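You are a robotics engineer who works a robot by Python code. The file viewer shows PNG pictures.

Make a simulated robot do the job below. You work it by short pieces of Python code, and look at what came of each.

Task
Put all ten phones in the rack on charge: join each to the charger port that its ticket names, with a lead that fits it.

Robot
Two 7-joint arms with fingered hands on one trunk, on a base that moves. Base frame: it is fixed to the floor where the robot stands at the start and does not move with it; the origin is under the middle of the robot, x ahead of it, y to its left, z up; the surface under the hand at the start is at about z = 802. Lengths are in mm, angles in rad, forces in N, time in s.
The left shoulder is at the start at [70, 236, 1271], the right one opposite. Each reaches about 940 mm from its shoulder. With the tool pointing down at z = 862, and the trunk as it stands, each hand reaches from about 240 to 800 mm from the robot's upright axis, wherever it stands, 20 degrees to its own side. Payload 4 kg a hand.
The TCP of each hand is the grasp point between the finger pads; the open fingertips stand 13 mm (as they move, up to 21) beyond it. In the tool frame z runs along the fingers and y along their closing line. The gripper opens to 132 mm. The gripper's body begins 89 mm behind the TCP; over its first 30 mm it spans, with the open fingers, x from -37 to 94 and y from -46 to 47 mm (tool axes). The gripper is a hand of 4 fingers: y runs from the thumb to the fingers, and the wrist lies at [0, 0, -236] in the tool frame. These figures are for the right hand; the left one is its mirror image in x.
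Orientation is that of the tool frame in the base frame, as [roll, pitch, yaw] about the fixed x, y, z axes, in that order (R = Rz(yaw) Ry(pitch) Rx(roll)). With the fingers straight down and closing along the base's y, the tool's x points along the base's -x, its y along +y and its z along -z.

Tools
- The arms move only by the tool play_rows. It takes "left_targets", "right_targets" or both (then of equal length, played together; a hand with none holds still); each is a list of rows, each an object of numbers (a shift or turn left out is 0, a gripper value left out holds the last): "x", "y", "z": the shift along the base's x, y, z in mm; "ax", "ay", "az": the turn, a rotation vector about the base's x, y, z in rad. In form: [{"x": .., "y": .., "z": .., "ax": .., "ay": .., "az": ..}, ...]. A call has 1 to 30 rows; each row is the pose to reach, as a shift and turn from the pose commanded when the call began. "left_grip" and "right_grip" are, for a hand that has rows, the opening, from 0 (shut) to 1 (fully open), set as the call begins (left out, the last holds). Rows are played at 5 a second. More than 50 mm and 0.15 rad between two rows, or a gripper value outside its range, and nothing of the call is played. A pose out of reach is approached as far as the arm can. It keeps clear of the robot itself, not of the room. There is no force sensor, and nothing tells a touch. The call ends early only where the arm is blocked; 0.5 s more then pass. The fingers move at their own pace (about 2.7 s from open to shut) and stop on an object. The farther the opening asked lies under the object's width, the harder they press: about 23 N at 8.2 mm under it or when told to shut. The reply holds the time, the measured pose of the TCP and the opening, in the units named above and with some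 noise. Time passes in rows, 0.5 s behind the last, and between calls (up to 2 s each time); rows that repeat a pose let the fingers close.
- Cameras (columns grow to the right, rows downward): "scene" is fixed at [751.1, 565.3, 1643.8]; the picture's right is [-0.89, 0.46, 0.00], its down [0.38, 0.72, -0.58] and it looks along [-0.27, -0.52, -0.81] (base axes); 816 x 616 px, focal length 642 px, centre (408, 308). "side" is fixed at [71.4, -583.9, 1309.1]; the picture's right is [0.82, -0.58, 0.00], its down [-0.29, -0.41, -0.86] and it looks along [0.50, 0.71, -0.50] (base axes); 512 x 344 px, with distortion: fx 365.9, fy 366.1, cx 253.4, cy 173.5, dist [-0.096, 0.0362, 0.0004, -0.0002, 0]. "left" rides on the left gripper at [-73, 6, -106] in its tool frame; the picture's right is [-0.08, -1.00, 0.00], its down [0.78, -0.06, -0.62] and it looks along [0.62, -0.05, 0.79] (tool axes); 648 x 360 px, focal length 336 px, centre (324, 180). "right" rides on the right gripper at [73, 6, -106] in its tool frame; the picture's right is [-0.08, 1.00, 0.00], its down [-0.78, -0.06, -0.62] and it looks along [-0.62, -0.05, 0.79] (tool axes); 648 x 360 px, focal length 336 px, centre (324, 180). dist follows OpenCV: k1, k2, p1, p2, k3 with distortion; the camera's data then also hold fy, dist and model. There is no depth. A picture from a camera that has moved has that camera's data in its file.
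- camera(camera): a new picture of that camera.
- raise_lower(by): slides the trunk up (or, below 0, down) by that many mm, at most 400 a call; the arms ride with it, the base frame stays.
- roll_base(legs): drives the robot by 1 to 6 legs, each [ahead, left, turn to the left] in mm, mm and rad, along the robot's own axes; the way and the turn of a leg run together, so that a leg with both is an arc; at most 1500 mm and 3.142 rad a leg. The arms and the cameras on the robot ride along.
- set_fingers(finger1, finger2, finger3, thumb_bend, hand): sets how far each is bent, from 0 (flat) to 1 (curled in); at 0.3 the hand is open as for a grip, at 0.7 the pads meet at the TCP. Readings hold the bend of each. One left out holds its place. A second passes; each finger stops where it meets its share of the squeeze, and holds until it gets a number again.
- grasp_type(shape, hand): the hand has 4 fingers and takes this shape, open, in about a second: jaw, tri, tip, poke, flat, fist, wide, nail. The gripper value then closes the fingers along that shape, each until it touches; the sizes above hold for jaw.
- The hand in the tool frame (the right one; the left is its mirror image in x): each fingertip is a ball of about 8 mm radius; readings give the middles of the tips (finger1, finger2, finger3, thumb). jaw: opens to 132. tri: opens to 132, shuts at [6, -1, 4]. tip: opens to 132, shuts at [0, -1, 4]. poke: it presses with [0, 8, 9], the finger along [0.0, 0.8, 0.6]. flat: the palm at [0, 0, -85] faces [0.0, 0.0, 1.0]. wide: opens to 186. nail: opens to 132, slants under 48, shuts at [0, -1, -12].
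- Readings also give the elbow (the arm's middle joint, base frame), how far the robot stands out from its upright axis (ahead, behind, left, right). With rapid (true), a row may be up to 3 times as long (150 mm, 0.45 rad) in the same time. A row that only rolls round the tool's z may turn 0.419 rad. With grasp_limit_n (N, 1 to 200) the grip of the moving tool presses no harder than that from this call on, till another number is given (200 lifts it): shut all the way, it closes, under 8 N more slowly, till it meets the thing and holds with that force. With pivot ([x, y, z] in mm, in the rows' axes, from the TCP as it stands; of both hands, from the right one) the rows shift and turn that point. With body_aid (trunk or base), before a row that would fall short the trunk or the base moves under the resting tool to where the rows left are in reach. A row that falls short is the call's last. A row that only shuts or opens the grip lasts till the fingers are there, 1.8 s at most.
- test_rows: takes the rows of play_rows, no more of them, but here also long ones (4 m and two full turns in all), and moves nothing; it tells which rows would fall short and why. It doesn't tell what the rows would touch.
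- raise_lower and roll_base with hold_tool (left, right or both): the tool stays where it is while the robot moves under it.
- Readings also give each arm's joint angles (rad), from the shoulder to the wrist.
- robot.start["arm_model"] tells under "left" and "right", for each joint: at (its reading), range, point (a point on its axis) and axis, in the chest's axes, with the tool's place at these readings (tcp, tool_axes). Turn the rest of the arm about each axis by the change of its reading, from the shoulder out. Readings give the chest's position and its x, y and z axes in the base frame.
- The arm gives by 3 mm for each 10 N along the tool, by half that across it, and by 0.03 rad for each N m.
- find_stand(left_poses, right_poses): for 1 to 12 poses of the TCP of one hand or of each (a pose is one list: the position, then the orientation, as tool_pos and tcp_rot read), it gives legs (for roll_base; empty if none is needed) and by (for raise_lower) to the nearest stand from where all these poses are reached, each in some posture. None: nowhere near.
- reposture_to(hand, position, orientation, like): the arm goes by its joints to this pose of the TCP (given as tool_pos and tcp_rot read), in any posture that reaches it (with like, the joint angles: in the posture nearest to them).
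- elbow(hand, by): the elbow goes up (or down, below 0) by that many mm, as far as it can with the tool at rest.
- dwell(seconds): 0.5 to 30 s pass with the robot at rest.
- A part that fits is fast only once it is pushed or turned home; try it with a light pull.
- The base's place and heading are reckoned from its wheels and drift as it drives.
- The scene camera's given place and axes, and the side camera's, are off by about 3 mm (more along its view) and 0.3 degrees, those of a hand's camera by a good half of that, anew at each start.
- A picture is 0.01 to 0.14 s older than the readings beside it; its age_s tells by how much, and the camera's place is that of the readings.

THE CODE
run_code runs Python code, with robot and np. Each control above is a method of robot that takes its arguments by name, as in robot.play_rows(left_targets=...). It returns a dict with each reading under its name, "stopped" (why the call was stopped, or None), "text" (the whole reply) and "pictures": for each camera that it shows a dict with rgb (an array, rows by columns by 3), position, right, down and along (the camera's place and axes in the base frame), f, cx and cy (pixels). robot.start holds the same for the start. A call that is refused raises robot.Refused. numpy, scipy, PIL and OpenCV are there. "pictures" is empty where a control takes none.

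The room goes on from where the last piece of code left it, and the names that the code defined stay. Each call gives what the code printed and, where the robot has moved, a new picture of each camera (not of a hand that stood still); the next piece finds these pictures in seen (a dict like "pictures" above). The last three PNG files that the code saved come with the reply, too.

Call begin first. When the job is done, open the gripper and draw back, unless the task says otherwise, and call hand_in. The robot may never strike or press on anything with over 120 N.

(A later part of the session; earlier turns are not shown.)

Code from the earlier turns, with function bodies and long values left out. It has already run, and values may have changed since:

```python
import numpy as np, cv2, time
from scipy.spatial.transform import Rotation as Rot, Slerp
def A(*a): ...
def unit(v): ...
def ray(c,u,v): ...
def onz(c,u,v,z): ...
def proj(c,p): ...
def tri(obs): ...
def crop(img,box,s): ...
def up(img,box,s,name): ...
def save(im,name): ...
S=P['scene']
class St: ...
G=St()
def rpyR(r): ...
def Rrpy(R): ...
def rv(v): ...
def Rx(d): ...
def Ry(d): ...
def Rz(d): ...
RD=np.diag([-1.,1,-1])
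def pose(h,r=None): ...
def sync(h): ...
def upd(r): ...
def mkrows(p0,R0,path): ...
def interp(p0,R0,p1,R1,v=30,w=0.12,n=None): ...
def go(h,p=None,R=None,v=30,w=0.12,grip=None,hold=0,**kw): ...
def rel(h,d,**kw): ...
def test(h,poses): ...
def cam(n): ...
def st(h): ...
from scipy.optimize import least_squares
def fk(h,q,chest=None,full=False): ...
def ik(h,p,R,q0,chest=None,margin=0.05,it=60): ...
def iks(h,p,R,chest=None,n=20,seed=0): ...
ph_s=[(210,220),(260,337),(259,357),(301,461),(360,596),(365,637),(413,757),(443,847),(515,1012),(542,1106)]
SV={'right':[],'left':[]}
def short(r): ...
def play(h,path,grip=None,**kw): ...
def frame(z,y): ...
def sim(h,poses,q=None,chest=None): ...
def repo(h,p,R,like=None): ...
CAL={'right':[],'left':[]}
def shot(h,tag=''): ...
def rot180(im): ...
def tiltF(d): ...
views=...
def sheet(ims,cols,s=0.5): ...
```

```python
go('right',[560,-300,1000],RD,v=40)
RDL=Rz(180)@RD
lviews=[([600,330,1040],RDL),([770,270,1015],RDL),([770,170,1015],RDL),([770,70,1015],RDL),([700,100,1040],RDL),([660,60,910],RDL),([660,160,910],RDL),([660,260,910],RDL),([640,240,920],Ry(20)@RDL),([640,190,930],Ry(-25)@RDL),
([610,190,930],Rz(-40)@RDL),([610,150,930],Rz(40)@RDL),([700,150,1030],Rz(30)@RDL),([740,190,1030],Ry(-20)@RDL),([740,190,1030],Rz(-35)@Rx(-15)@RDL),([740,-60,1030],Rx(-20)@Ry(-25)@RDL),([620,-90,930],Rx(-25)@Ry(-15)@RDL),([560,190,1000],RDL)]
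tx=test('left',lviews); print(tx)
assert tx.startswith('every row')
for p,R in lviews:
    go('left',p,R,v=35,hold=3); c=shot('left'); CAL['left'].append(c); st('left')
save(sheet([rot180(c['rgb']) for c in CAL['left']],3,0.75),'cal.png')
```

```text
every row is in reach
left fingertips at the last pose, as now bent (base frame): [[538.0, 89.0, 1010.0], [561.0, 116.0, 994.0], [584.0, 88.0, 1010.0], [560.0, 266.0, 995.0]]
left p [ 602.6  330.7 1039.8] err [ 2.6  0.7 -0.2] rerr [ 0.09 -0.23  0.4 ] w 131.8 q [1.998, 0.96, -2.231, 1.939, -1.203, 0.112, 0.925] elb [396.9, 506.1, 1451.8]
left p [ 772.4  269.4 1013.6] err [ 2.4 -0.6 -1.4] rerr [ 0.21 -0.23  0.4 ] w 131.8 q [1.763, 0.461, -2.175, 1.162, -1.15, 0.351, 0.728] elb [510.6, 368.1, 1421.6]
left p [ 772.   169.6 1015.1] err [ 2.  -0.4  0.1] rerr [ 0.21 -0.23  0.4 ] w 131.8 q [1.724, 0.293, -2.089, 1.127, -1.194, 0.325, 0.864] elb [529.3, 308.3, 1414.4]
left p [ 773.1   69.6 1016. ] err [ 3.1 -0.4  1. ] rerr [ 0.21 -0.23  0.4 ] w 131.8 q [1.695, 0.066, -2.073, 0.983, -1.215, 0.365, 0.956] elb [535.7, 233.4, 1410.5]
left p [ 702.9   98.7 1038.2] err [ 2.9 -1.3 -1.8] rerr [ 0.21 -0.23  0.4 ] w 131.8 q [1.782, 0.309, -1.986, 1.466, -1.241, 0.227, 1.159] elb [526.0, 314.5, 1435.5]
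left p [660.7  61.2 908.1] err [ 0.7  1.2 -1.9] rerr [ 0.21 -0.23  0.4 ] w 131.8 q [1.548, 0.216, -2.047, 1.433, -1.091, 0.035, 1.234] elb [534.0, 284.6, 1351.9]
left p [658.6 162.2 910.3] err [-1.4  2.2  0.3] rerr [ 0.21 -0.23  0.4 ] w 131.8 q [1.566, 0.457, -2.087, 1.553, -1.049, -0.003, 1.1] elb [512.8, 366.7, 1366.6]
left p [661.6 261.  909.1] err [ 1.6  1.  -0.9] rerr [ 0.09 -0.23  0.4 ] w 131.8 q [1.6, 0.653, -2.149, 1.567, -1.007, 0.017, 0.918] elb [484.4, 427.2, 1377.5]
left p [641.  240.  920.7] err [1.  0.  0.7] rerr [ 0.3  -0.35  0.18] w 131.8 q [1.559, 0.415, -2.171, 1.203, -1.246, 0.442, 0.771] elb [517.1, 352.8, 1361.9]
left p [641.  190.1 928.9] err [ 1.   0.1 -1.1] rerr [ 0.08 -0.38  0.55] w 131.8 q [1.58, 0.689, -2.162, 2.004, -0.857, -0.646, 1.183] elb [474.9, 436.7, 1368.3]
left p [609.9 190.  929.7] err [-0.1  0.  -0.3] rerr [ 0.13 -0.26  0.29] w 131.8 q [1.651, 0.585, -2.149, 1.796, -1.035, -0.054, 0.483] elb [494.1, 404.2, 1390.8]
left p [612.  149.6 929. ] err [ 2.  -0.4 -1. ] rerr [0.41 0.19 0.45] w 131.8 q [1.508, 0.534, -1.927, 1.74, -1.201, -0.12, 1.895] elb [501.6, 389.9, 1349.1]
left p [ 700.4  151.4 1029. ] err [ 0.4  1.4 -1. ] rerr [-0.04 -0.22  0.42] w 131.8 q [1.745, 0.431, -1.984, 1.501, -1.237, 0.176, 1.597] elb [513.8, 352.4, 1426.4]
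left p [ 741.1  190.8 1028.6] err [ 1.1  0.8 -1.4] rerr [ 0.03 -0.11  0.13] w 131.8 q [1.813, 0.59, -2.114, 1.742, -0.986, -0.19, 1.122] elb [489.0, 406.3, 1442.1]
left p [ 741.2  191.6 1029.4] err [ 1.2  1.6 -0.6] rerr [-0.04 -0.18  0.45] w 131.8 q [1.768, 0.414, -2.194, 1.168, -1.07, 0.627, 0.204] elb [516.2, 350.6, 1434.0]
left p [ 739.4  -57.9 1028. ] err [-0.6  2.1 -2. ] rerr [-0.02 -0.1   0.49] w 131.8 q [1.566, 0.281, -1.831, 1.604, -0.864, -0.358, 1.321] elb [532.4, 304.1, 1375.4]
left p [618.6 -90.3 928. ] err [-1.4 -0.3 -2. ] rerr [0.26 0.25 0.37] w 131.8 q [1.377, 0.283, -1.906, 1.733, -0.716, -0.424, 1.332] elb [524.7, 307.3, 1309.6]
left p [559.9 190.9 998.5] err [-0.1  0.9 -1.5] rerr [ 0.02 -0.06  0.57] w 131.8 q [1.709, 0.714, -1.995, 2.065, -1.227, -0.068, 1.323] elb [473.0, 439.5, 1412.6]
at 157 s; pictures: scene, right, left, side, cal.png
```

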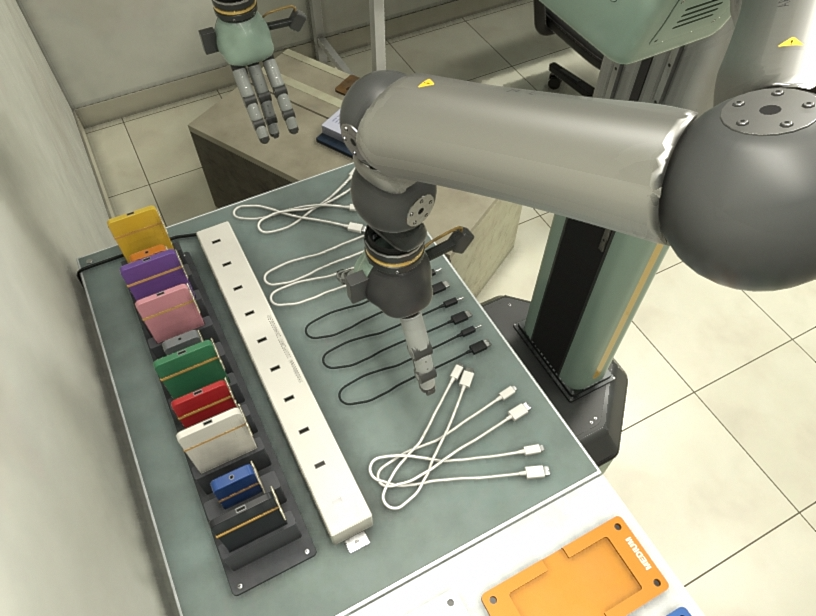

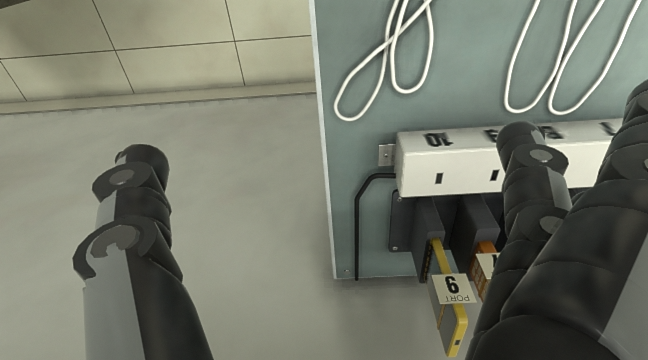

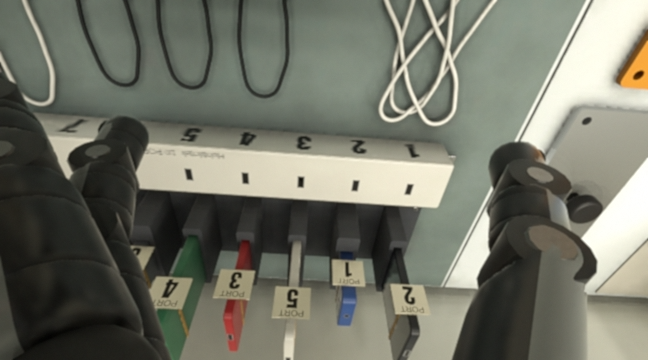

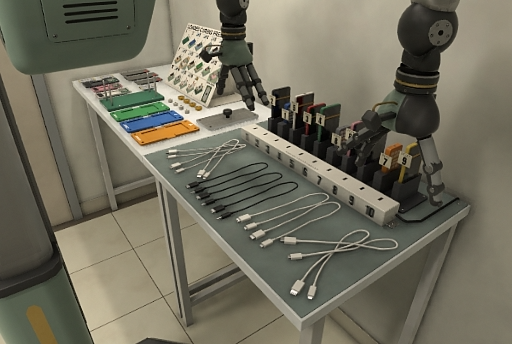

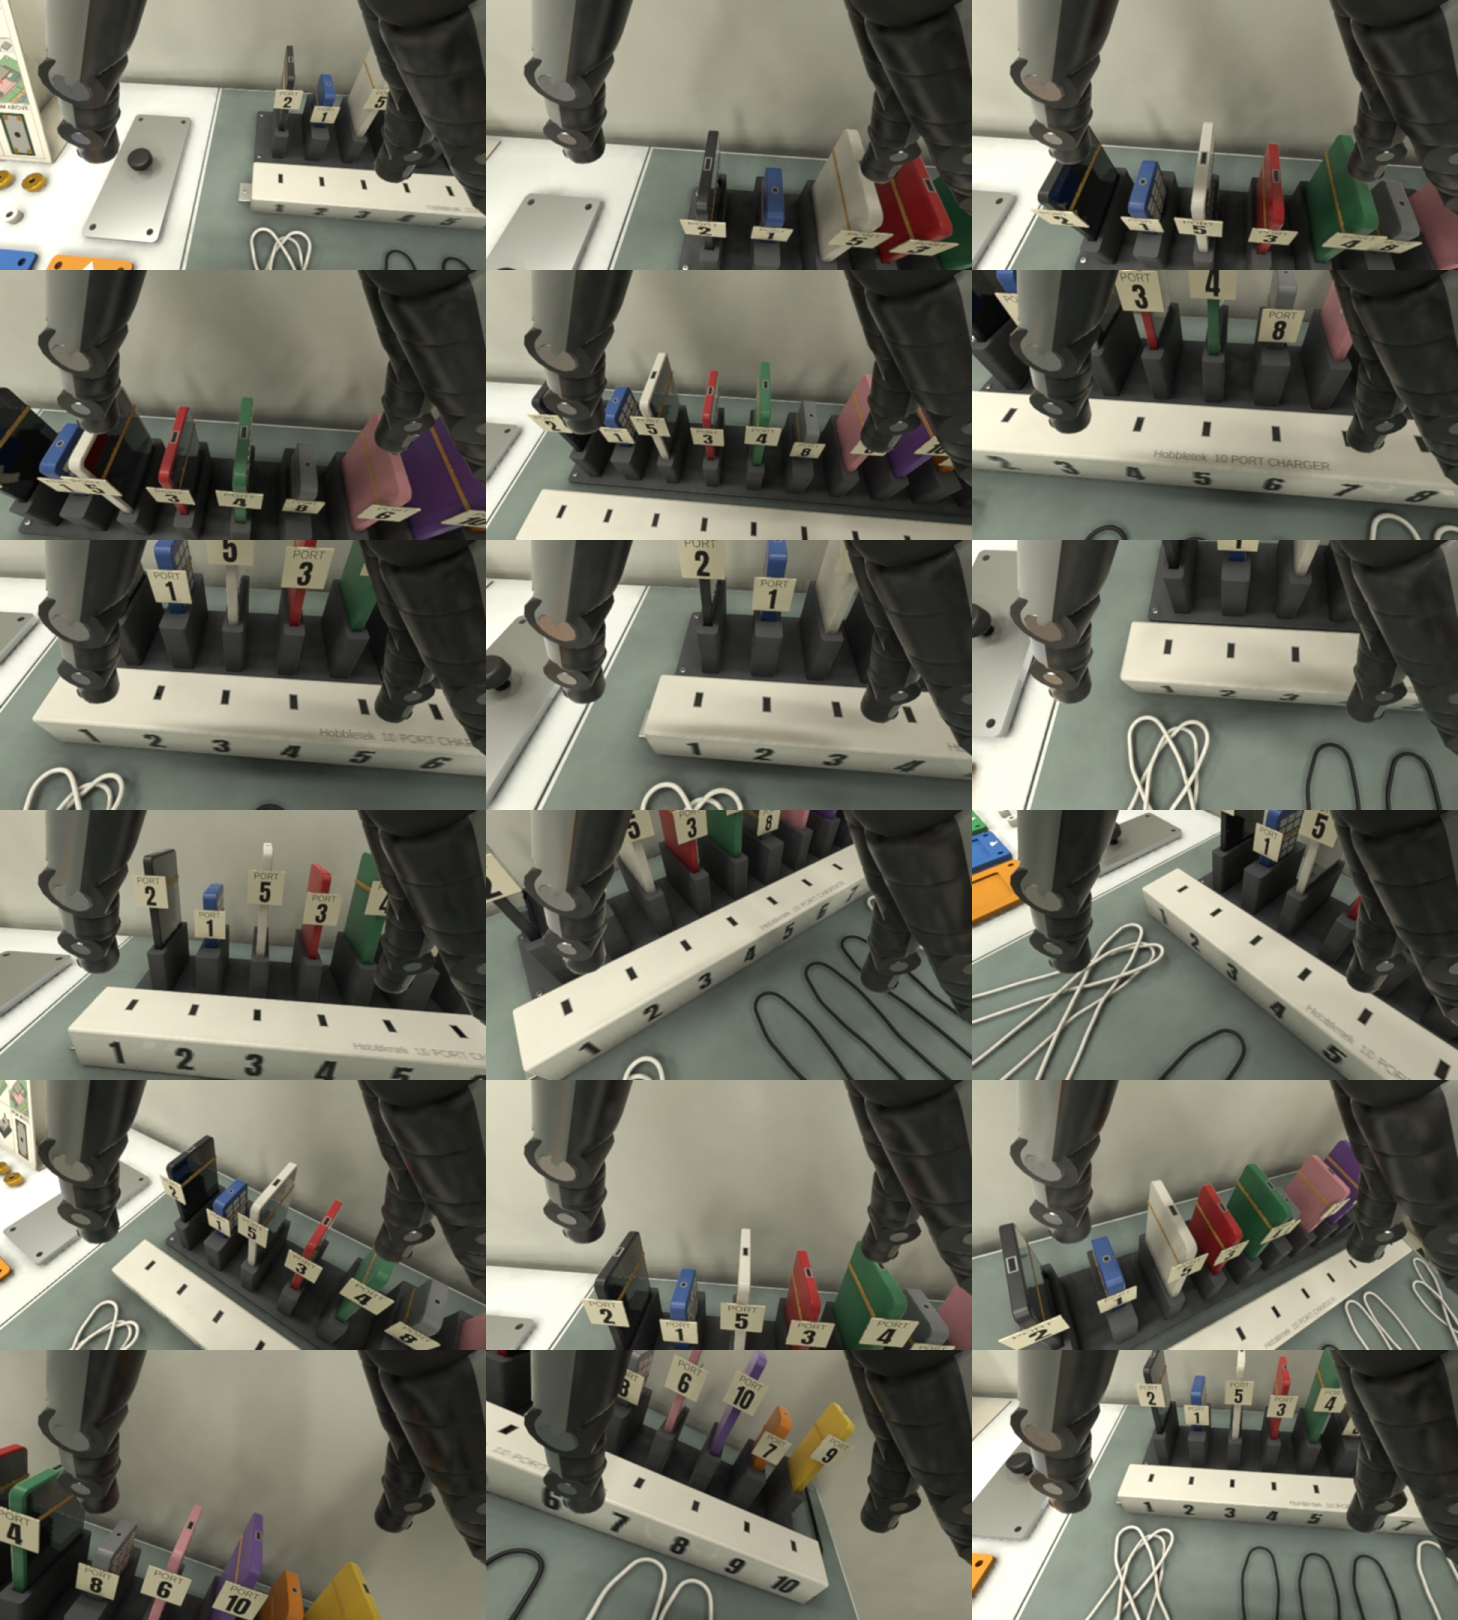

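```python
lib5=r'''
def ortho(c,ctr,hx,hy,res=0.25,ex=(1,0,0),ey=(0,1,0)):
    # rows run along ex, columns along ey
    a=np.arange(-hx,hx+1e-6,res); b=np.arange(-hy,hy+1e-6,res)
    Pn=A(ctr)+a[:,None,None]*A(ex)+b[None,:,None]*A(ey)
    uv=proj(c,Pn.reshape(-1,3)).reshape(len(a),len(b),2).astype(np.float32)
    im=cv2.remap(c['rgb'],uv[...,0]-PXO,uv[...,1]-PXO,cv2.INTER_CUBIC,borderMode=cv2.BORDER_CONSTANT)
    return im
PXO=0.0
def tmpl(kind,res=0.25):
    hx,hy={'port':(9.5,5.5),'flat':(6.5,3.0),'round':(3.25,3.25)}[kind]
    a=np.arange(-hx,hx+1e-6,res)[:,None]; b=np.arange(-hy,hy+1e-6,res)[None,:]
    if kind=='port': d=np.maximum(abs(a)-6.5,abs(b)-2.7)
    elif kind=='flat': d=np.maximum(abs(a)-4.7,abs(b)-1.7)
    else: d=np.hypot(a,b)-2.1
    t=np.clip(d/0.5+0.5,0,1)
    if kind!='port': t=t*(1-0.3*np.clip((d-0.7)/0.4+0.5,0,1))
    return cv2.GaussianBlur(t.astype(np.float32),(0,0),1.2),hx,hy
def subpix(m):
    i,j=np.unravel_index(np.argmax(m),m.shape); di=dj=0
    if 0<i<m.shape[0]-1: di=0.5*(m[i-1,j]-m[i+1,j])/(m[i-1,j]-2*m[i,j]+m[i+1,j]-1e-12)
    if 0<j<m.shape[1]-1: dj=0.5*(m[i,j-1]-m[i,j+1])/(m[i,j-1]-2*m[i,j]+m[i,j+1]-1e-12)
    return i+di,j+dj,float(m[i,j])
def findsock(c,p,kind,rad=8,res=0.25):
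    p=A(p); 
    if (p-c['position'])@c['along']<30: return None
    uv=proj(c,p); H,W=c['rgb'].shape[:2]
    if not(10<uv[0]<W-10 and 10<uv[1]<H-10): return None
    t,hx,hy=tmpl(kind,res)
    im=ortho(c,p,hx+rad,hy+rad,res); g=im.max(2).astype(np.float32)
    m=cv2.matchTemplate(g,t,cv2.TM_CCOEFF_NORMED); i,j,s=subpix(m)
    q=p+A(i*res-rad,j*res-rad,0)
    return q,proj(c,q),s
NAMES=['black','blue','white','red','green','grey','pink','purple','orange','yellow']
TICKET=dict(zip(NAMES,[2,1,5,3,4,8,6,10,7,9]))
def kind(n): return 'port' if n[0]=='P' else 'round' if n in('blue','grey','orange') else 'flat'
'''
open('lib5.py','w').write(lib5); exec(lib5)
PT={f'P{k}':A(701,286-54*(k-1),849) for k in range(1,11)}
for n,a in zip(NAMES[::-1],ph_s):
    o,d=ray(S,60+a[0]/3,140+a[1]/3); y=286-54*NAMES.index(n)
    p=o+d*(y-o[1])/d[1]; PT[n]=A(803,y,p[2]-3); print(n,p)
for h in ['right','left']:
    for i,c in enumerate(CAL[h][:8]):
        s=''
        for n,p in PT.items():
            f=findsock(c,p,kind(n),rad=10)
            if f and f[2]>0.7: s+=f' {n}:{(f[0]-p)[:2].round(1)}/{f[2]:.2f}'
        print(h,i,s)
```

```text
yellow [ 806.15 -200.    968.33]
orange [ 805.79 -146.    937.56]
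purple [805.89 -92.   979.73]
pink [805.65 -38.   965.61]
grey [805.03  16.   929.86]
green [805.48  70.   973.39]
red [805.31 124.   959.81]
white [805.05 178.   977.66]
blue [804.89 232.   934.05]
black [804.73 286.   969.66]
right 0  yellow:[-9.1  4.9]/0.94 orange:[-7.8  2.3]/0.93 purple:[-8.9 -0.8]/0.94 pink:[-8.3 -3.1]/0.96
right 1  yellow:[-9.3 10. ]/0.72 orange:[-7.6  6.6]/0.93 purple:[-8.5  4.9]/0.92 pink:[-7.7  2.1]/0.93 grey:[-6.9  0. ]/0.97 green:[-7.5 -3.2]/0.93
right 2  orange:[-7.4 10. ]/0.93 pink:[-7.8  6.3]/0.97 grey:[-7.1  3.9]/0.97 green:[-7.5  1.5]/0.91
right 3  P4:[-3.3  1.7]/0.99 P5:[-3.6  2.5]/0.98 P6:[-3.8  3.4]/0.98 P7:[-4.   4.2]/0.98 P8:[-4.3  5. ]/0.98 P9:[-4.5  5.9]/0.98 P10:[-4.7  6.7]/0.98 orange:[-9.2  7.6]/0.87 purple:[-10.    6.6]/0.93 pink:[-9.6  4.5]/0.96 grey:[-8.8  2.8]/0.97 green:[-9.2  0.9]/0.94
right 4  P4:[-5.9  0.3]/0.97 P5:[-6.1  2.2]/0.93 P6:[-6.1  4.1]/0.95 P7:[-6.2  5.9]/0.98 P8:[-6.6  7.7]/0.73
right 5  P5:[-5.4  0.1]/0.80 P6:[-5.2  1.7]/0.98 P7:[-5.4  3.3]/0.95 P8:[-5.6  4.8]/0.95 P9:[-5.8  6.3]/0.96
right 6  P7:[-6.7 -0.2]/0.89 P8:[-6.6  1.6]/0.98 P9:[-6.8  3.5]/0.96 P10:[-7.   5.5]/0.97
right 7  P8:[-5.1  2.7]/0.98 P9:[-5.2  4.1]/0.98 P10:[-5.4  5.5]/0.98
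left 0  P1:[-7.   2.3]/0.97 P2:[-7.1  2.5]/0.97 P3:[-7.2  2.8]/0.97 P4:[-7.6  3. ]/0.94 P5:[-7.4  3.4]/0.96
left 1  red:[-8.4  4.6]/0.96 blue:[-8.1  2.9]/0.95
left 2  grey:[-7.2  2. ]/0.97 red:[-7.4  0.8]/0.92 white:[-7.5  0.1]/0.89 blue:[-7.1 -0.4]/0.96
left 3  grey:[-9.4  3.1]/0.97 green:[-9.6  1.9]/0.92 red:[-9.5  0.8]/0.97 blue:[-9.  -0.8]/0.96
left 4  P1:[-7.4  2.4]/0.97 P2:[-7.4  2.4]/0.97 P3:[-7.4  2.5]/0.98 P4:[-7.4  2.6]/0.97 P5:[-7.4  2.7]/0.97 grey:[-10.    3.5]/0.86 green:[-10.    2.7]/0.91 red:[-10.   2.]/0.91 white:[-10.    1.3]/0.91 blue:[-10.    0.9]/0.90
left 5  P2:[-6.9  0.2]/0.98 P4:[-7.   1.2]/0.98 P5:[-7.1  1.8]/0.98 P6:[-7.2  2.4]/0.98 P8:[-7.5  4.2]/0.77
left 6  P2:[-7.2 -0.2]/0.98 P3:[-7.4  0.7]/0.98 P4:[-7.7  1.6]/0.98 P5:[-8.   2.7]/0.96 P6:[-8.1  3.7]/0.97
left 7  P1:[-6.6  0.9]/0.98 P2:[-6.8  1.3]/0.98 P3:[-7.1  1.7]/0.96 P4:[-7.4  2.1]/0.93
at 157 s; pictures: none, as the robot has not moved
```

```python
HE0={}
for h in ['right','left']:
    ts=[];Rs=[]
    for c in CAL[h]:
        p,R=c['tool']; ts.append(R.T@(c['position']-p)); Rs.append(R.T@np.column_stack([c['right'],c['down'],c['along']]))
    HE0[h]=(np.mean(ts,0),Rot.from_matrix(Rs).mean().as_matrix()); print(h,HE0[h][0],np.std(ts,0))
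def mkcam(c,p,R,he):
    d=dict(c); Rc=R@he[1]; d['position']=p+R@he[0]; d['right'],d['down'],d['along']=Rc.T; return d
for n in PT: PT[n]=PT[n]+(A(-3,2,-3) if n[0]=='P' else A(-4,2,-4))
names=list(PT); VW=[(h,c) for h in ['right','left'] for c in CAL[h]]
def detect_all(cams,rad,thr):
    O=[]
    for i,c in enumerate(cams):
        for j,n in enumerate(names):
            f=findsock(c,PT[n],kind(n),rad=rad)
            if f and f[2]>thr: O.append((i,j,*f[1]))
    return np.array(O)
def BA(O,src='cmd',sp=1.0,sr=0.003):
    nV=len(VW); X0=np.array([PT[n] for n in names]); I=O[:,0].astype(int); J=O[:,1].astype(int)
    hi=np.array([0 if h=='right' else 1 for h,c in VW])
    P0=np.array([c[src][0] for h,c in VW]); R0=np.array([c[src][1] for h,c in VW])
    def unpack(x):
        he=x[:12].reshape(2,6); off=x[12:24].reshape(2,6); X=X0+x[24:84].reshape(20,3); dv=x[84:84+6*nV].reshape(nV,6)
        HE=[(HE0[h][0]+he[k,:3],rv(he[k,3:]/300)@HE0[h][1]) for k,h in enumerate(['right','left'])]
        P=P0+dv[:,:3]+off[hi,:3]; R=Rot.from_rotvec((dv[:,3:]+off[hi,3:])/300).as_matrix()@R0
        return HE,off,X,dv,P,R,x[-6:].reshape(2,3)
    def res(x):
        HE,off,X,dv,P,R,K=unpack(x)
        C=P+np.einsum('nij,nj->ni',R,np.array([HE[k][0] for k in hi])); Rc=R@np.array([HE[k][1] for k in hi])
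        q=np.einsum('nji,nj->ni',Rc[I],X[J]-C[I]); k=K[hi[I]]
        e=np.c_[324+k[:,1]+(336.4+k[:,0])*q[:,0]/q[:,2]-O[:,2],180+k[:,2]+(336.4+k[:,0])*q[:,1]/q[:,2]-O[:,3]]
        so=1.5 if src=='cmd' else 0.3
        return np.r_[e.ravel()/0.25,(dv[:,:3]/sp).ravel(),(dv[:,3:]/300/sr).ravel(),(off/so).ravel(),(x[:12].reshape(2,6)/A(3,3,3,1.5,1.5,1.5)).ravel(),(K/A(1,1,1)).ravel()]
    s=least_squares(res,np.zeros(90+6*nV),loss='soft_l1',f_scale=2)
    e=s.fun[:2*len(O)].reshape(-1,2)*0.25
    return unpack(s.x),e,s
cams=[c for h,c in VW]
O=detect_all(cams,9,0.88); print(len(O))
(HE,off,X,dv,Pv,Rv,K),e,s=BA(O,'tool'); print(np.median(abs(e)),np.abs(e).max())
for n,x in zip(names,X): PT[n]=x
cams=[mkcam(c,Pv[i],Rv[i],HE[0 if h=='right' else 1]) for i,(h,c) in enumerate(VW)]
O=detect_all(cams,2,0.85); print(len(O))
for src in ['tool','cmd']:
    (HE,off,X,dv,Pv,Rv,K),e,s=BA(O,src); print(src,np.median(abs(e)),np.abs(e).max(),s.cost)
    print('he',s.x[:12],'off',off,'K',K); print('dv std',dv.std(0))
for n,x in zip(names,X): print(n,x)
print(dv)
```

```text
right [  72.46    6.   -106.25] [0.71 0.76 1.08]
left [ -72.11    5.19 -106.67] [1.07 1.09 0.87]
207
0.021741227655596163 0.21634585322371436
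210
tool 0.021156343785747822 0.2250970679534987 25.475705892944234
he [ 2.48 -1.69 -0.51 -0.09 -0.54 -0.56  1.62 -0.8   3.33 -0.43 -0.24 -0.34] off [[-0.06 -0.03 -0.03 -0.05 -0.03  0.02]
 [ 0.06  0.03  0.03 -0.01  0.   -0.02]] K [[-0.05 -0.04 -0.32]
 [ 0.16 -0.23 -0.02]]
dv std [0.55 0.46 0.6  0.21 0.17 0.25]
cmd 0.026484942583152815 0.22585460885184716 52.8902444883244
he [ 2.88 -1.88 -1.04 -0.53 -1.25 -0.89  1.03 -0.32  2.13  0.14  0.45 -1.84] off [[-1.36 -0.8   1.08 -0.69 -0.67  0.2 ]
 [ 1.36  0.8  -1.08  0.03 -0.72  0.8 ]] K [[-0.05 -0.07  0.05]
 [ 0.34  0.11  0.05]]
dv std [0.89 0.82 0.73 0.34 0.27 0.45]
P1 [696.6  288.55 844.95]
P2 [696.66 234.63 844.94]
P3 [696.71 180.68 845.  ]
P4 [696.75 126.71 845.02]
P5 [696.83  72.73 844.97]
P6 [696.88  18.77 844.99]
P7 [696.9  -35.22 845.02]
P8 [696.97 -89.22 845.  ]
P9 [ 696.93 -143.22  845.13]
P10 [ 696.83 -197.18  845.24]
yellow [ 797.75 -197.33  959.25]
orange [ 797.78 -143.18  929.19]
purple [797.66 -89.06 971.27]
pink [797.66 -35.04 957.25]
grey [797.66  18.92 921.21]
green [797.56  72.96 965.24]
red [797.54 126.88 951.2 ]
white [797.37 180.86 969.22]
blue [797.5  234.85 925.07]
black [826.66 313.56 947.7 ]
[[-0.64 -0.48  1.23  0.23  0.04 -0.07]
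 [-0.49  0.18 -0.68  0.21  0.07  0.05]
 [-1.8  -0.91 -0.34 -0.01  0.24  0.02]
 [-0.75 -1.25 -1.02  0.09 -0.03  0.15]
 [-0.4   0.09 -1.06 -0.03  0.17 -0.18]
 [-0.08 -0.88  0.96 -0.12 -0.08  0.  ]
 [ 1.09  0.43  0.38  0.12 -0.21 -0.33]
 [ 0.78 -1.06 -0.3  -0.41 -0.1   0.21]
 [ 0.71  0.04 -0.02  0.08 -0.36 -0.68]
 [-0.51  0.36  0.5  -0.23 -0.    0.92]
 [-0.26 -0.27  0.43 -0.28 -0.04 -0.36]
 [ 1.52  0.68  0.85  1.   -0.42  0.07]
 [ 0.78  0.91  0.63 -0.72 -0.39  0.79]
 [ 0.44  0.63 -0.15  0.36  0.84 -1.16]
 [ 0.87 -0.67 -0.78 -0.38 -0.22 -0.37]
 [-0.39 -0.37 -0.49 -0.29  0.26  0.03]
 [-0.88  1.36  0.98  0.08  0.    0.04]
 [-0.55  0.79 -0.55  0.11  0.06  1.  ]
 [ 1.02 -0.66  0.07 -0.19 -0.45  0.12]
 [ 0.55 -0.36  0.26  0.08 -0.23 -0.32]
 [ 1.06 -0.69  0.97  0.21  0.14 -0.23]
 [ 1.04 -0.07  1.6   0.31 -0.09 -0.13]
 [ 0.93 -1.32 -0.86 -0.02 -0.33 -0.31]
 [ 0.18  1.58 -1.23  0.16  0.07 -0.14]
 [-2.4   1.95  1.04  0.2   0.18 -0.02]
 [ 0.42 -0.17  1.13 -0.19 -0.17  0.17]
 [-0.31  0.13  0.35  0.17  0.01 -0.31]
 [ 0.65 -0.15 -0.64 -0.34 -0.05  0.71]
 [-0.55 -0.44 -0.34 -0.03  0.2   0.08]
 [-0.23 -0.34 -0.33  0.27  0.13 -0.02]
 [ 0.66  0.52 -0.52 -0.76 -0.56  0.46]
 [-0.61  0.07 -0.18  0.33  0.2  -0.66]
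 [-0.71  0.45 -0.23 -0.09 -0.1   0.47]
 [ 0.1   1.43 -0.52 -0.33  0.18  0.23]
 [-1.89 -1.45 -0.69  0.62  0.46 -0.5 ]
 [-0.3   0.48  0.02 -0.43  0.13  0.72]]
at 157 s; pictures: none, as the robot has not moved
```

```python
PT['black']=A(797.4,288.8,961.2)
cams=[mkcam(c,Pv[i],Rv[i],HE[0 if h=='right' else 1]) for i,(h,c) in enumerate(VW)]
obs=[]
for c in cams:
    f=findsock(c,PT['black'],'flat',rad=4)
    if f: print(f[0],f[2])
tiles=[]
for n in NAMES+['P3','P8']:
    best=min([c for c in cams if (findsock(c,PT[n],kind(n),rad=1) or (0,0,0))[2]>(0.3 if n=='black' else 0.85)],key=lambda c:np.linalg.norm(c['position']-PT[n]))
    tiles.append(ortho(best,PT[n],12,8,0.08))
save(sheet(tiles,6,1),'a.png')
up(SV['right'][0]['rgb'],(250,200,400,350),6,'b.png')
up(SV['right'][4]['rgb'],(370,190,520,340),6,'c.png')
```

```text
[796.35 292.53 961.2 ] 0.39549002051353455
[794.77 286.01 961.2 ] 0.7093199491500854
[794.32 287.02 961.2 ] 0.7348920702934265
[795.27 291.95 961.2 ] 0.36023491621017456
[794.71 289.08 961.2 ] 0.6625500321388245
[796.11 288.71 961.2 ] 0.7047850489616394
[798.22 284.8  961.2 ] 0.4563474655151367
[801.4 284.8 961.2] 0.32269710302352905
[795.1  291.02 961.2 ] 0.1988929659128189
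[795.58 287.1  961.2 ] 0.6647900342941284
[795.04 287.64 961.2 ] 0.7554508447647095
[796.32 288.55 961.2 ] 0.7579742670059204
at 157 s; pictures: a.png, b.png, c.png
```

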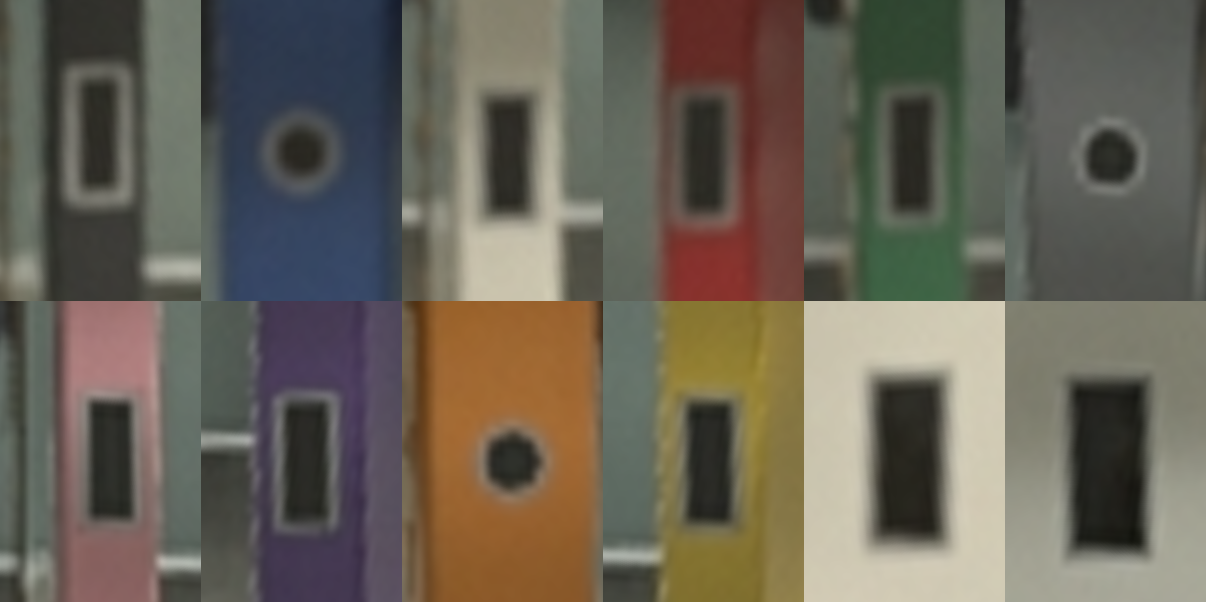

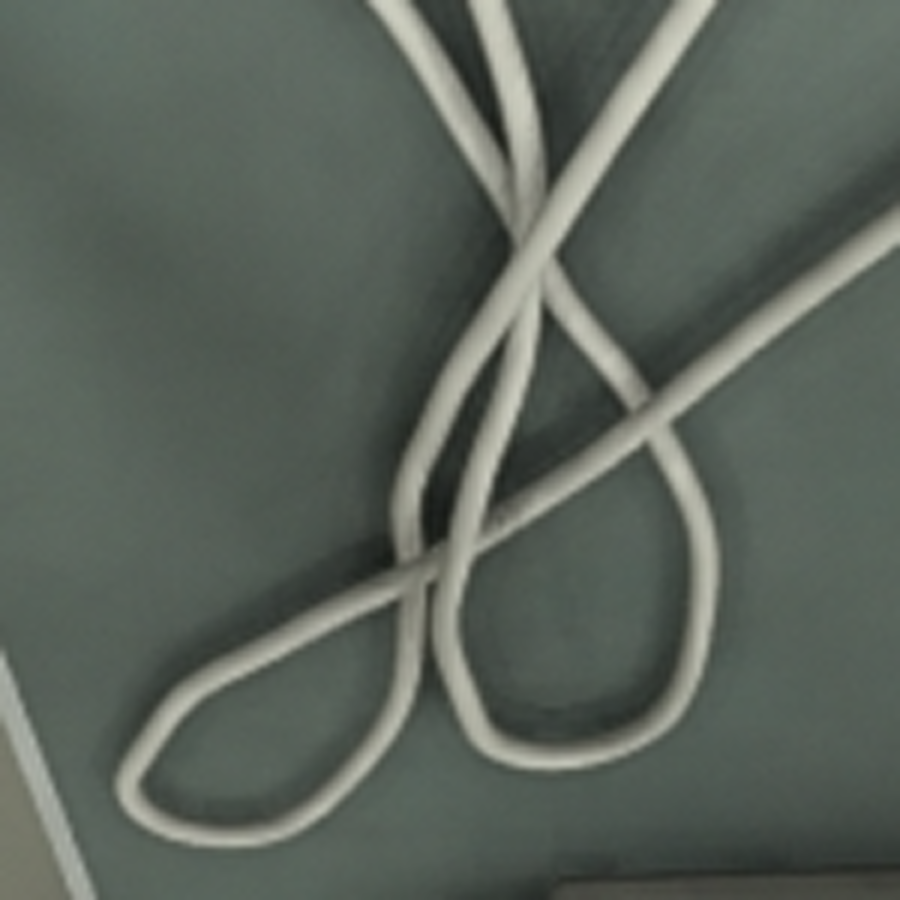

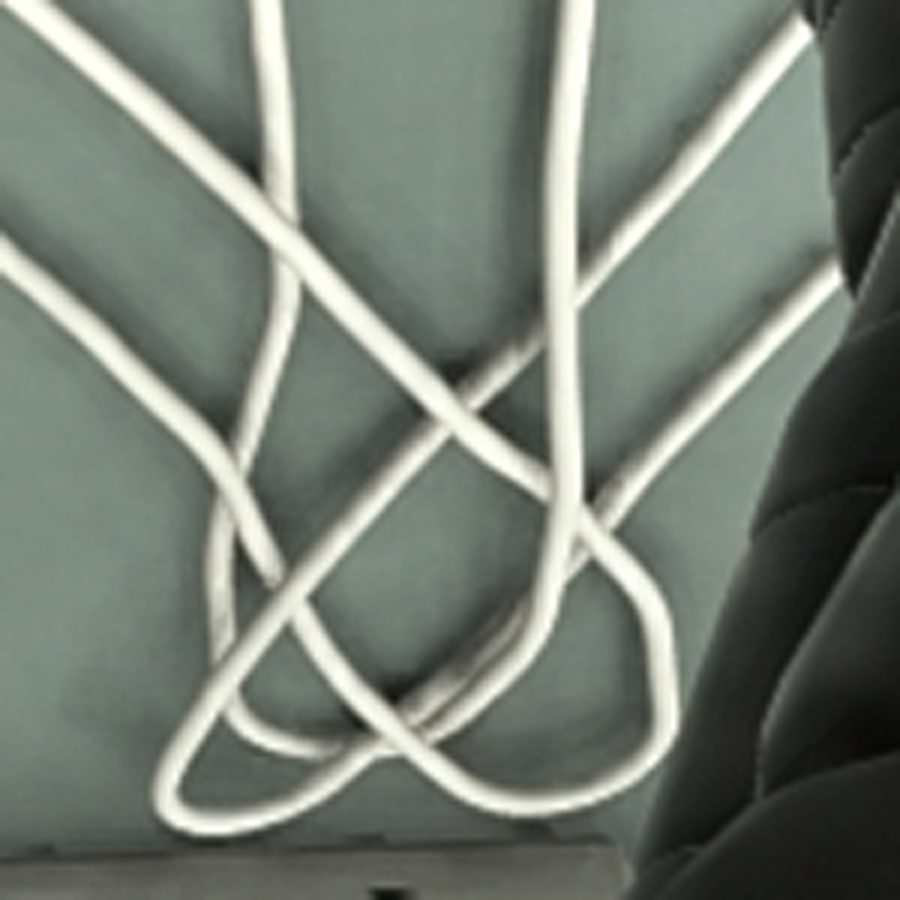

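```python
PT['black']=A(797.4,288.8,963.2)
for c in cams:
    f=findsock(c,PT['black'],'flat',rad=1.5)
    if f and f[2]>0.6: print(f[0],f[2])
(HE_,off,X,dv,Pv,Rv,K),e,s=BA(O[O[:,1]!=names.index('black')],'tool')
HE={'right':HE_[0],'left':HE_[1]}
for n,x in zip(names,X):
    if n!='black': PT[n]=x
print({n:PT[n].round(1).tolist() for n in ['P1','P10','blue','yellow']})
import pickle
def shot(h,tag=''):
    c=cam(h); c['cmd']=G.cmd[h]; c['q']=A(G.last[h+'_joint angles']); c['tag']=tag; c['hand']=h
    c['tips']=A(G.last[h+'_fingertips'])
    return mkcam(c,*c['tool'],HE[h])
go('left',[560,380,1000],RDL,v=40)
go('right',[480,-60,950],RD,v=40)
TV=[]
for p,R in [([440,-50,850],RD),([420,-50,850],Ry(30)@RD),([400,10,850],Ry(30)@RD),([400,-50,860],Ry(-15)@RD)]:
    print(test('right',[(p,R)])[:60])
    go('right',p,R,v=30,hold=2); c=shot('right'); TV.append(c); st('right')
save(np.vstack([ortho(c,[430,-30,808],45,130,0.2) for c in TV[:3]]),'a.png')
save(ortho(TV[3],[430,-30,808],45,130,0.2),'b.png')
```

```text
[795.9 288.1 963.2] 0.6207417845726013
{'P1': [696.8, 288.7, 843.8], 'P10': [696.7, -198.0, 843.5], 'blue': [797.9, 234.7, 923.8], 'yellow': [797.8, -198.1, 957.7]}
every row is in reach
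right fingertips at the last pose, as 
right p [437.3 -49.6 848.8] err [-2.7  0.4 -1.2] rerr [ 0.03 -0.23  0.26] w 132.1 q [1.349, 0.225, -2.15, 1.958, -1.052, -0.436, 1.682] elb [523.1, -286.6, 1297.2]
every row is in reach
right fingertips at the last pose, as 
right p [418.4 -51.  850.5] err [-1.6 -1.   0.5] rerr [-0.03 -0.32  0.17] w 132.1 q [1.312, 0.213, -2.091, 1.609, -1.1, 0.234, 1.384] elb [518.9, -280.7, 1285.7]
every row is in reach
right fingertips at the last pose, as 
right p [400.    8.6 852.3] err [ 0.  -1.4  2.3] rerr [-0.03 -0.32  0.17] w 132.1 q [1.269, 0.079, -2.042, 1.548, -1.122, 0.222, 1.468] elb [520.4, -234.1, 1272.6]
every row is in reach
right fingertips at the last pose, as 
right p [399.6 -49.8 859.9] err [-0.4  0.2 -0.1] rerr [ 0.03  0.05 -0.03] w 132.1 q [1.304, 0.024, -2.255, 2.128, -1.272, -0.81, 2.171] elb [521.0, -221.0, 1280.9]
at 168 s; pictures: scene, right, left, side, a.png, b.png
```

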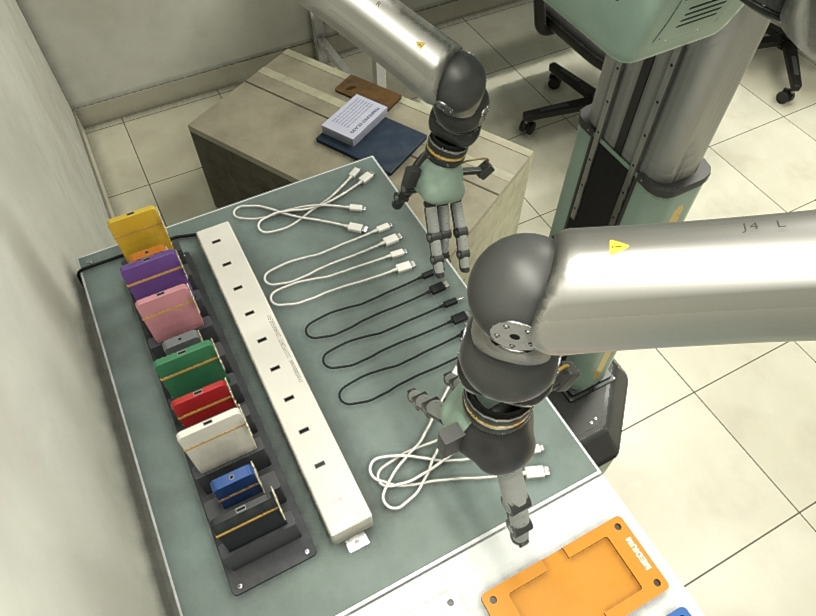

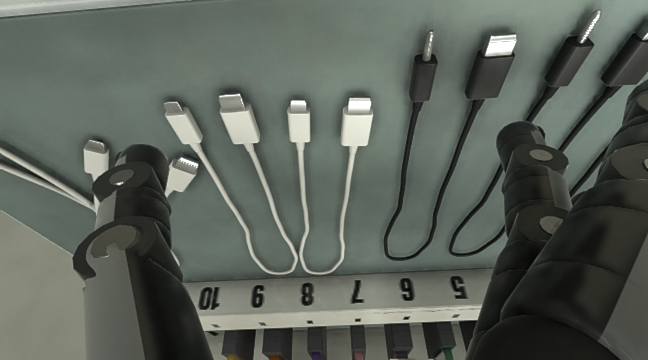

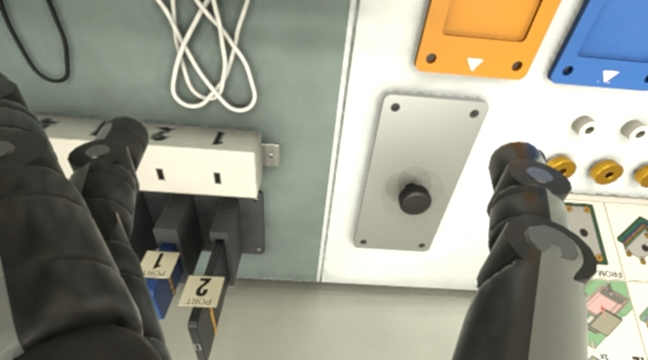

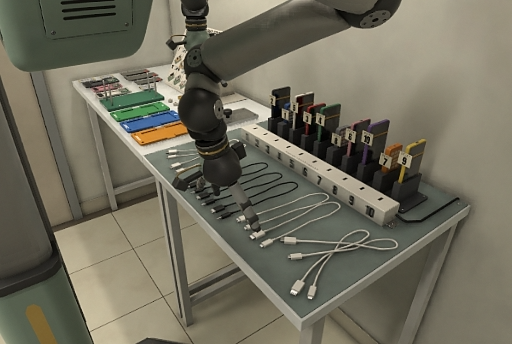

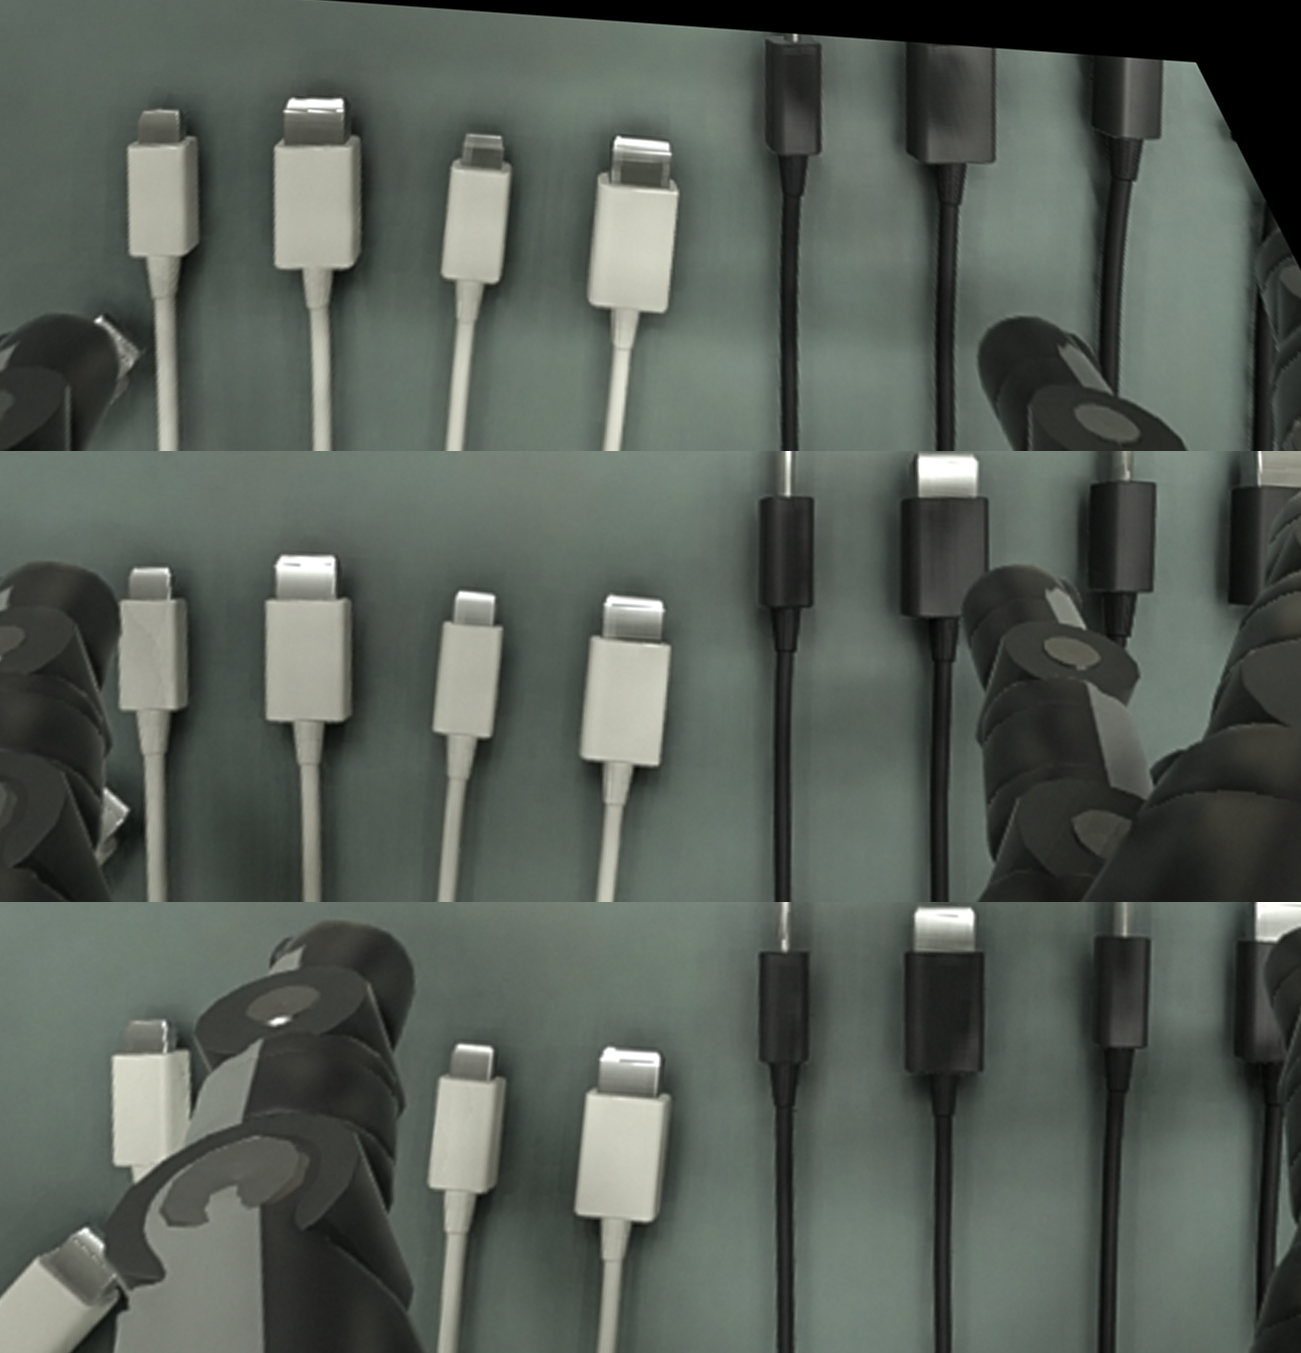

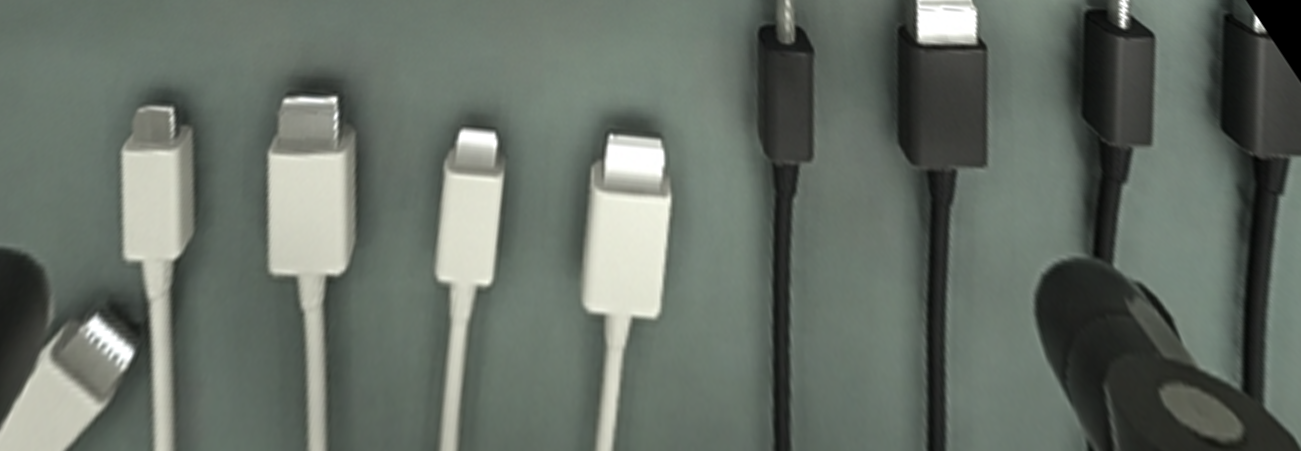

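```python
lib6=r'''
PLUG={'usb':dict(L=24,W=16,T=8,tl=9.5,tw=12,tt=4.5),'c':dict(L=22,W=12,T=6.5,tl=7,tw=8.3,tt=2.5),'pin':dict(L=22,W=10,T=8,tl=12,tw=3.5,tt=3.5)}
# plug frame: origin at the middle of the body's front face; columns a (towards tip), w, t
def box_edges(x0,x1,w,t):
    V=[A(x,y,z) for x in(x0,x1) for y in(-w/2,w/2) for z in(-t/2,t/2)]
    return [(V[i],V[j]) for i in range(8) for j in range(i+1,8) if bin(i^j).count('1')==1]
def plug_edges(k):
    m=PLUG[k]; return box_edges(-m['L'],0,m['W'],m['T'])+box_edges(0,m['tl'],m['tw'],m['tt'])
def zoom(c,ctr,half,s,draw=(),gamma=1.0,rot=False):
    u,v=proj(c,ctr) if len(ctr)==3 else ctr
    hw,hh=(half,half) if np.isscalar(half) else half
    M=np.array([[s,0,-s*(u-hw)],[0,s,-s*(v-hh)]],float)
    im=cv2.warpAffine(c['rgb'],M,(int(2*hw*s),int(2*hh*s)),flags=cv2.INTER_CUBIC)
    if gamma!=1: im=(255*(im/255.)**gamma).astype(np.uint8)
    im=np.ascontiguousarray(im)
    f=lambda p:tuple(int(round(x*16)) for x in M@np.r_[proj(c,p),1])
    for d in draw:
        if d[0]=='plug':
            _,k,p,R=d[:4]; col=d[4] if len(d)>4 else (255,0,0)
            for a,b in plug_edges(k): cv2.line(im,f(p+R@a),f(p+R@b),col,1,cv2.LINE_AA,4)
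        if d[0]=='pt': cv2.circle(im,f(d[1]),48,d[2] if len(d)>2 else (0,255,0),1,cv2.LINE_AA,4)
        if d[0]=='line': cv2.line(im,f(d[1]),f(d[2]),d[3] if len(d)>3 else (0,255,0),1,cv2.LINE_AA,4)
    return im[::-1,::-1].copy() if rot else im
def pframe(a,t):
    a=unit(a); t=A(t); t=unit(t-a*(t@a)); return np.column_stack([a,np.cross(t,a),t])
def dirz(d): return A(np.cos(np.radians(d)),np.sin(np.radians(d)),0)
ZT=801.
'''
open('lib6.py','w').write(lib6); exec(lib6)
a=dirz(175); Rp=pframe(a,[0,0,1]); pf=A(435.4,-35,805)+12*a
upd(robot.grasp_type(shape='nail',hand='right'))
Rg=frame([0,0,-1],np.cross([0,0,-1],a))@Rx(0)
Rg=rv(-a*np.radians(3))@Rg; print(Rg)
pg=pf-6.5*a
go('right',[pg[0],pg[1],860],Rg,v=25,grip=0.17,hold=8)
go('right',[pg[0],pg[1],818],Rg,v=15,hold=3); st('right'); print(G.last['right_fingertips'])
c=shot('right')
save(zoom(c,pf,(130,80),4,[('plug','usb',pf,Rp)]),'a.png')
```

```text
[[-1.    0.09  0.  ]
 [ 0.09  0.99  0.05]
 [ 0.    0.05 -1.  ]]
right p [428.7 -34.2 818.4] err [-1.22  0.32  0.4 ] rerr [ 0.12 -0.07  0.15] w 21.8 q [1.269, 0.218, -2.169, 1.892, -0.949, -0.49, 1.684] elb [516.3, -285.0, 1270.5]
[[23.1, 101.4, -11.3], [0.2, 19.5, -10.7], [-23.1, 102.9, -11.6], [0.1, -20.9, -12.2]]
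at 173 s; pictures: scene, right, side, a.png
```

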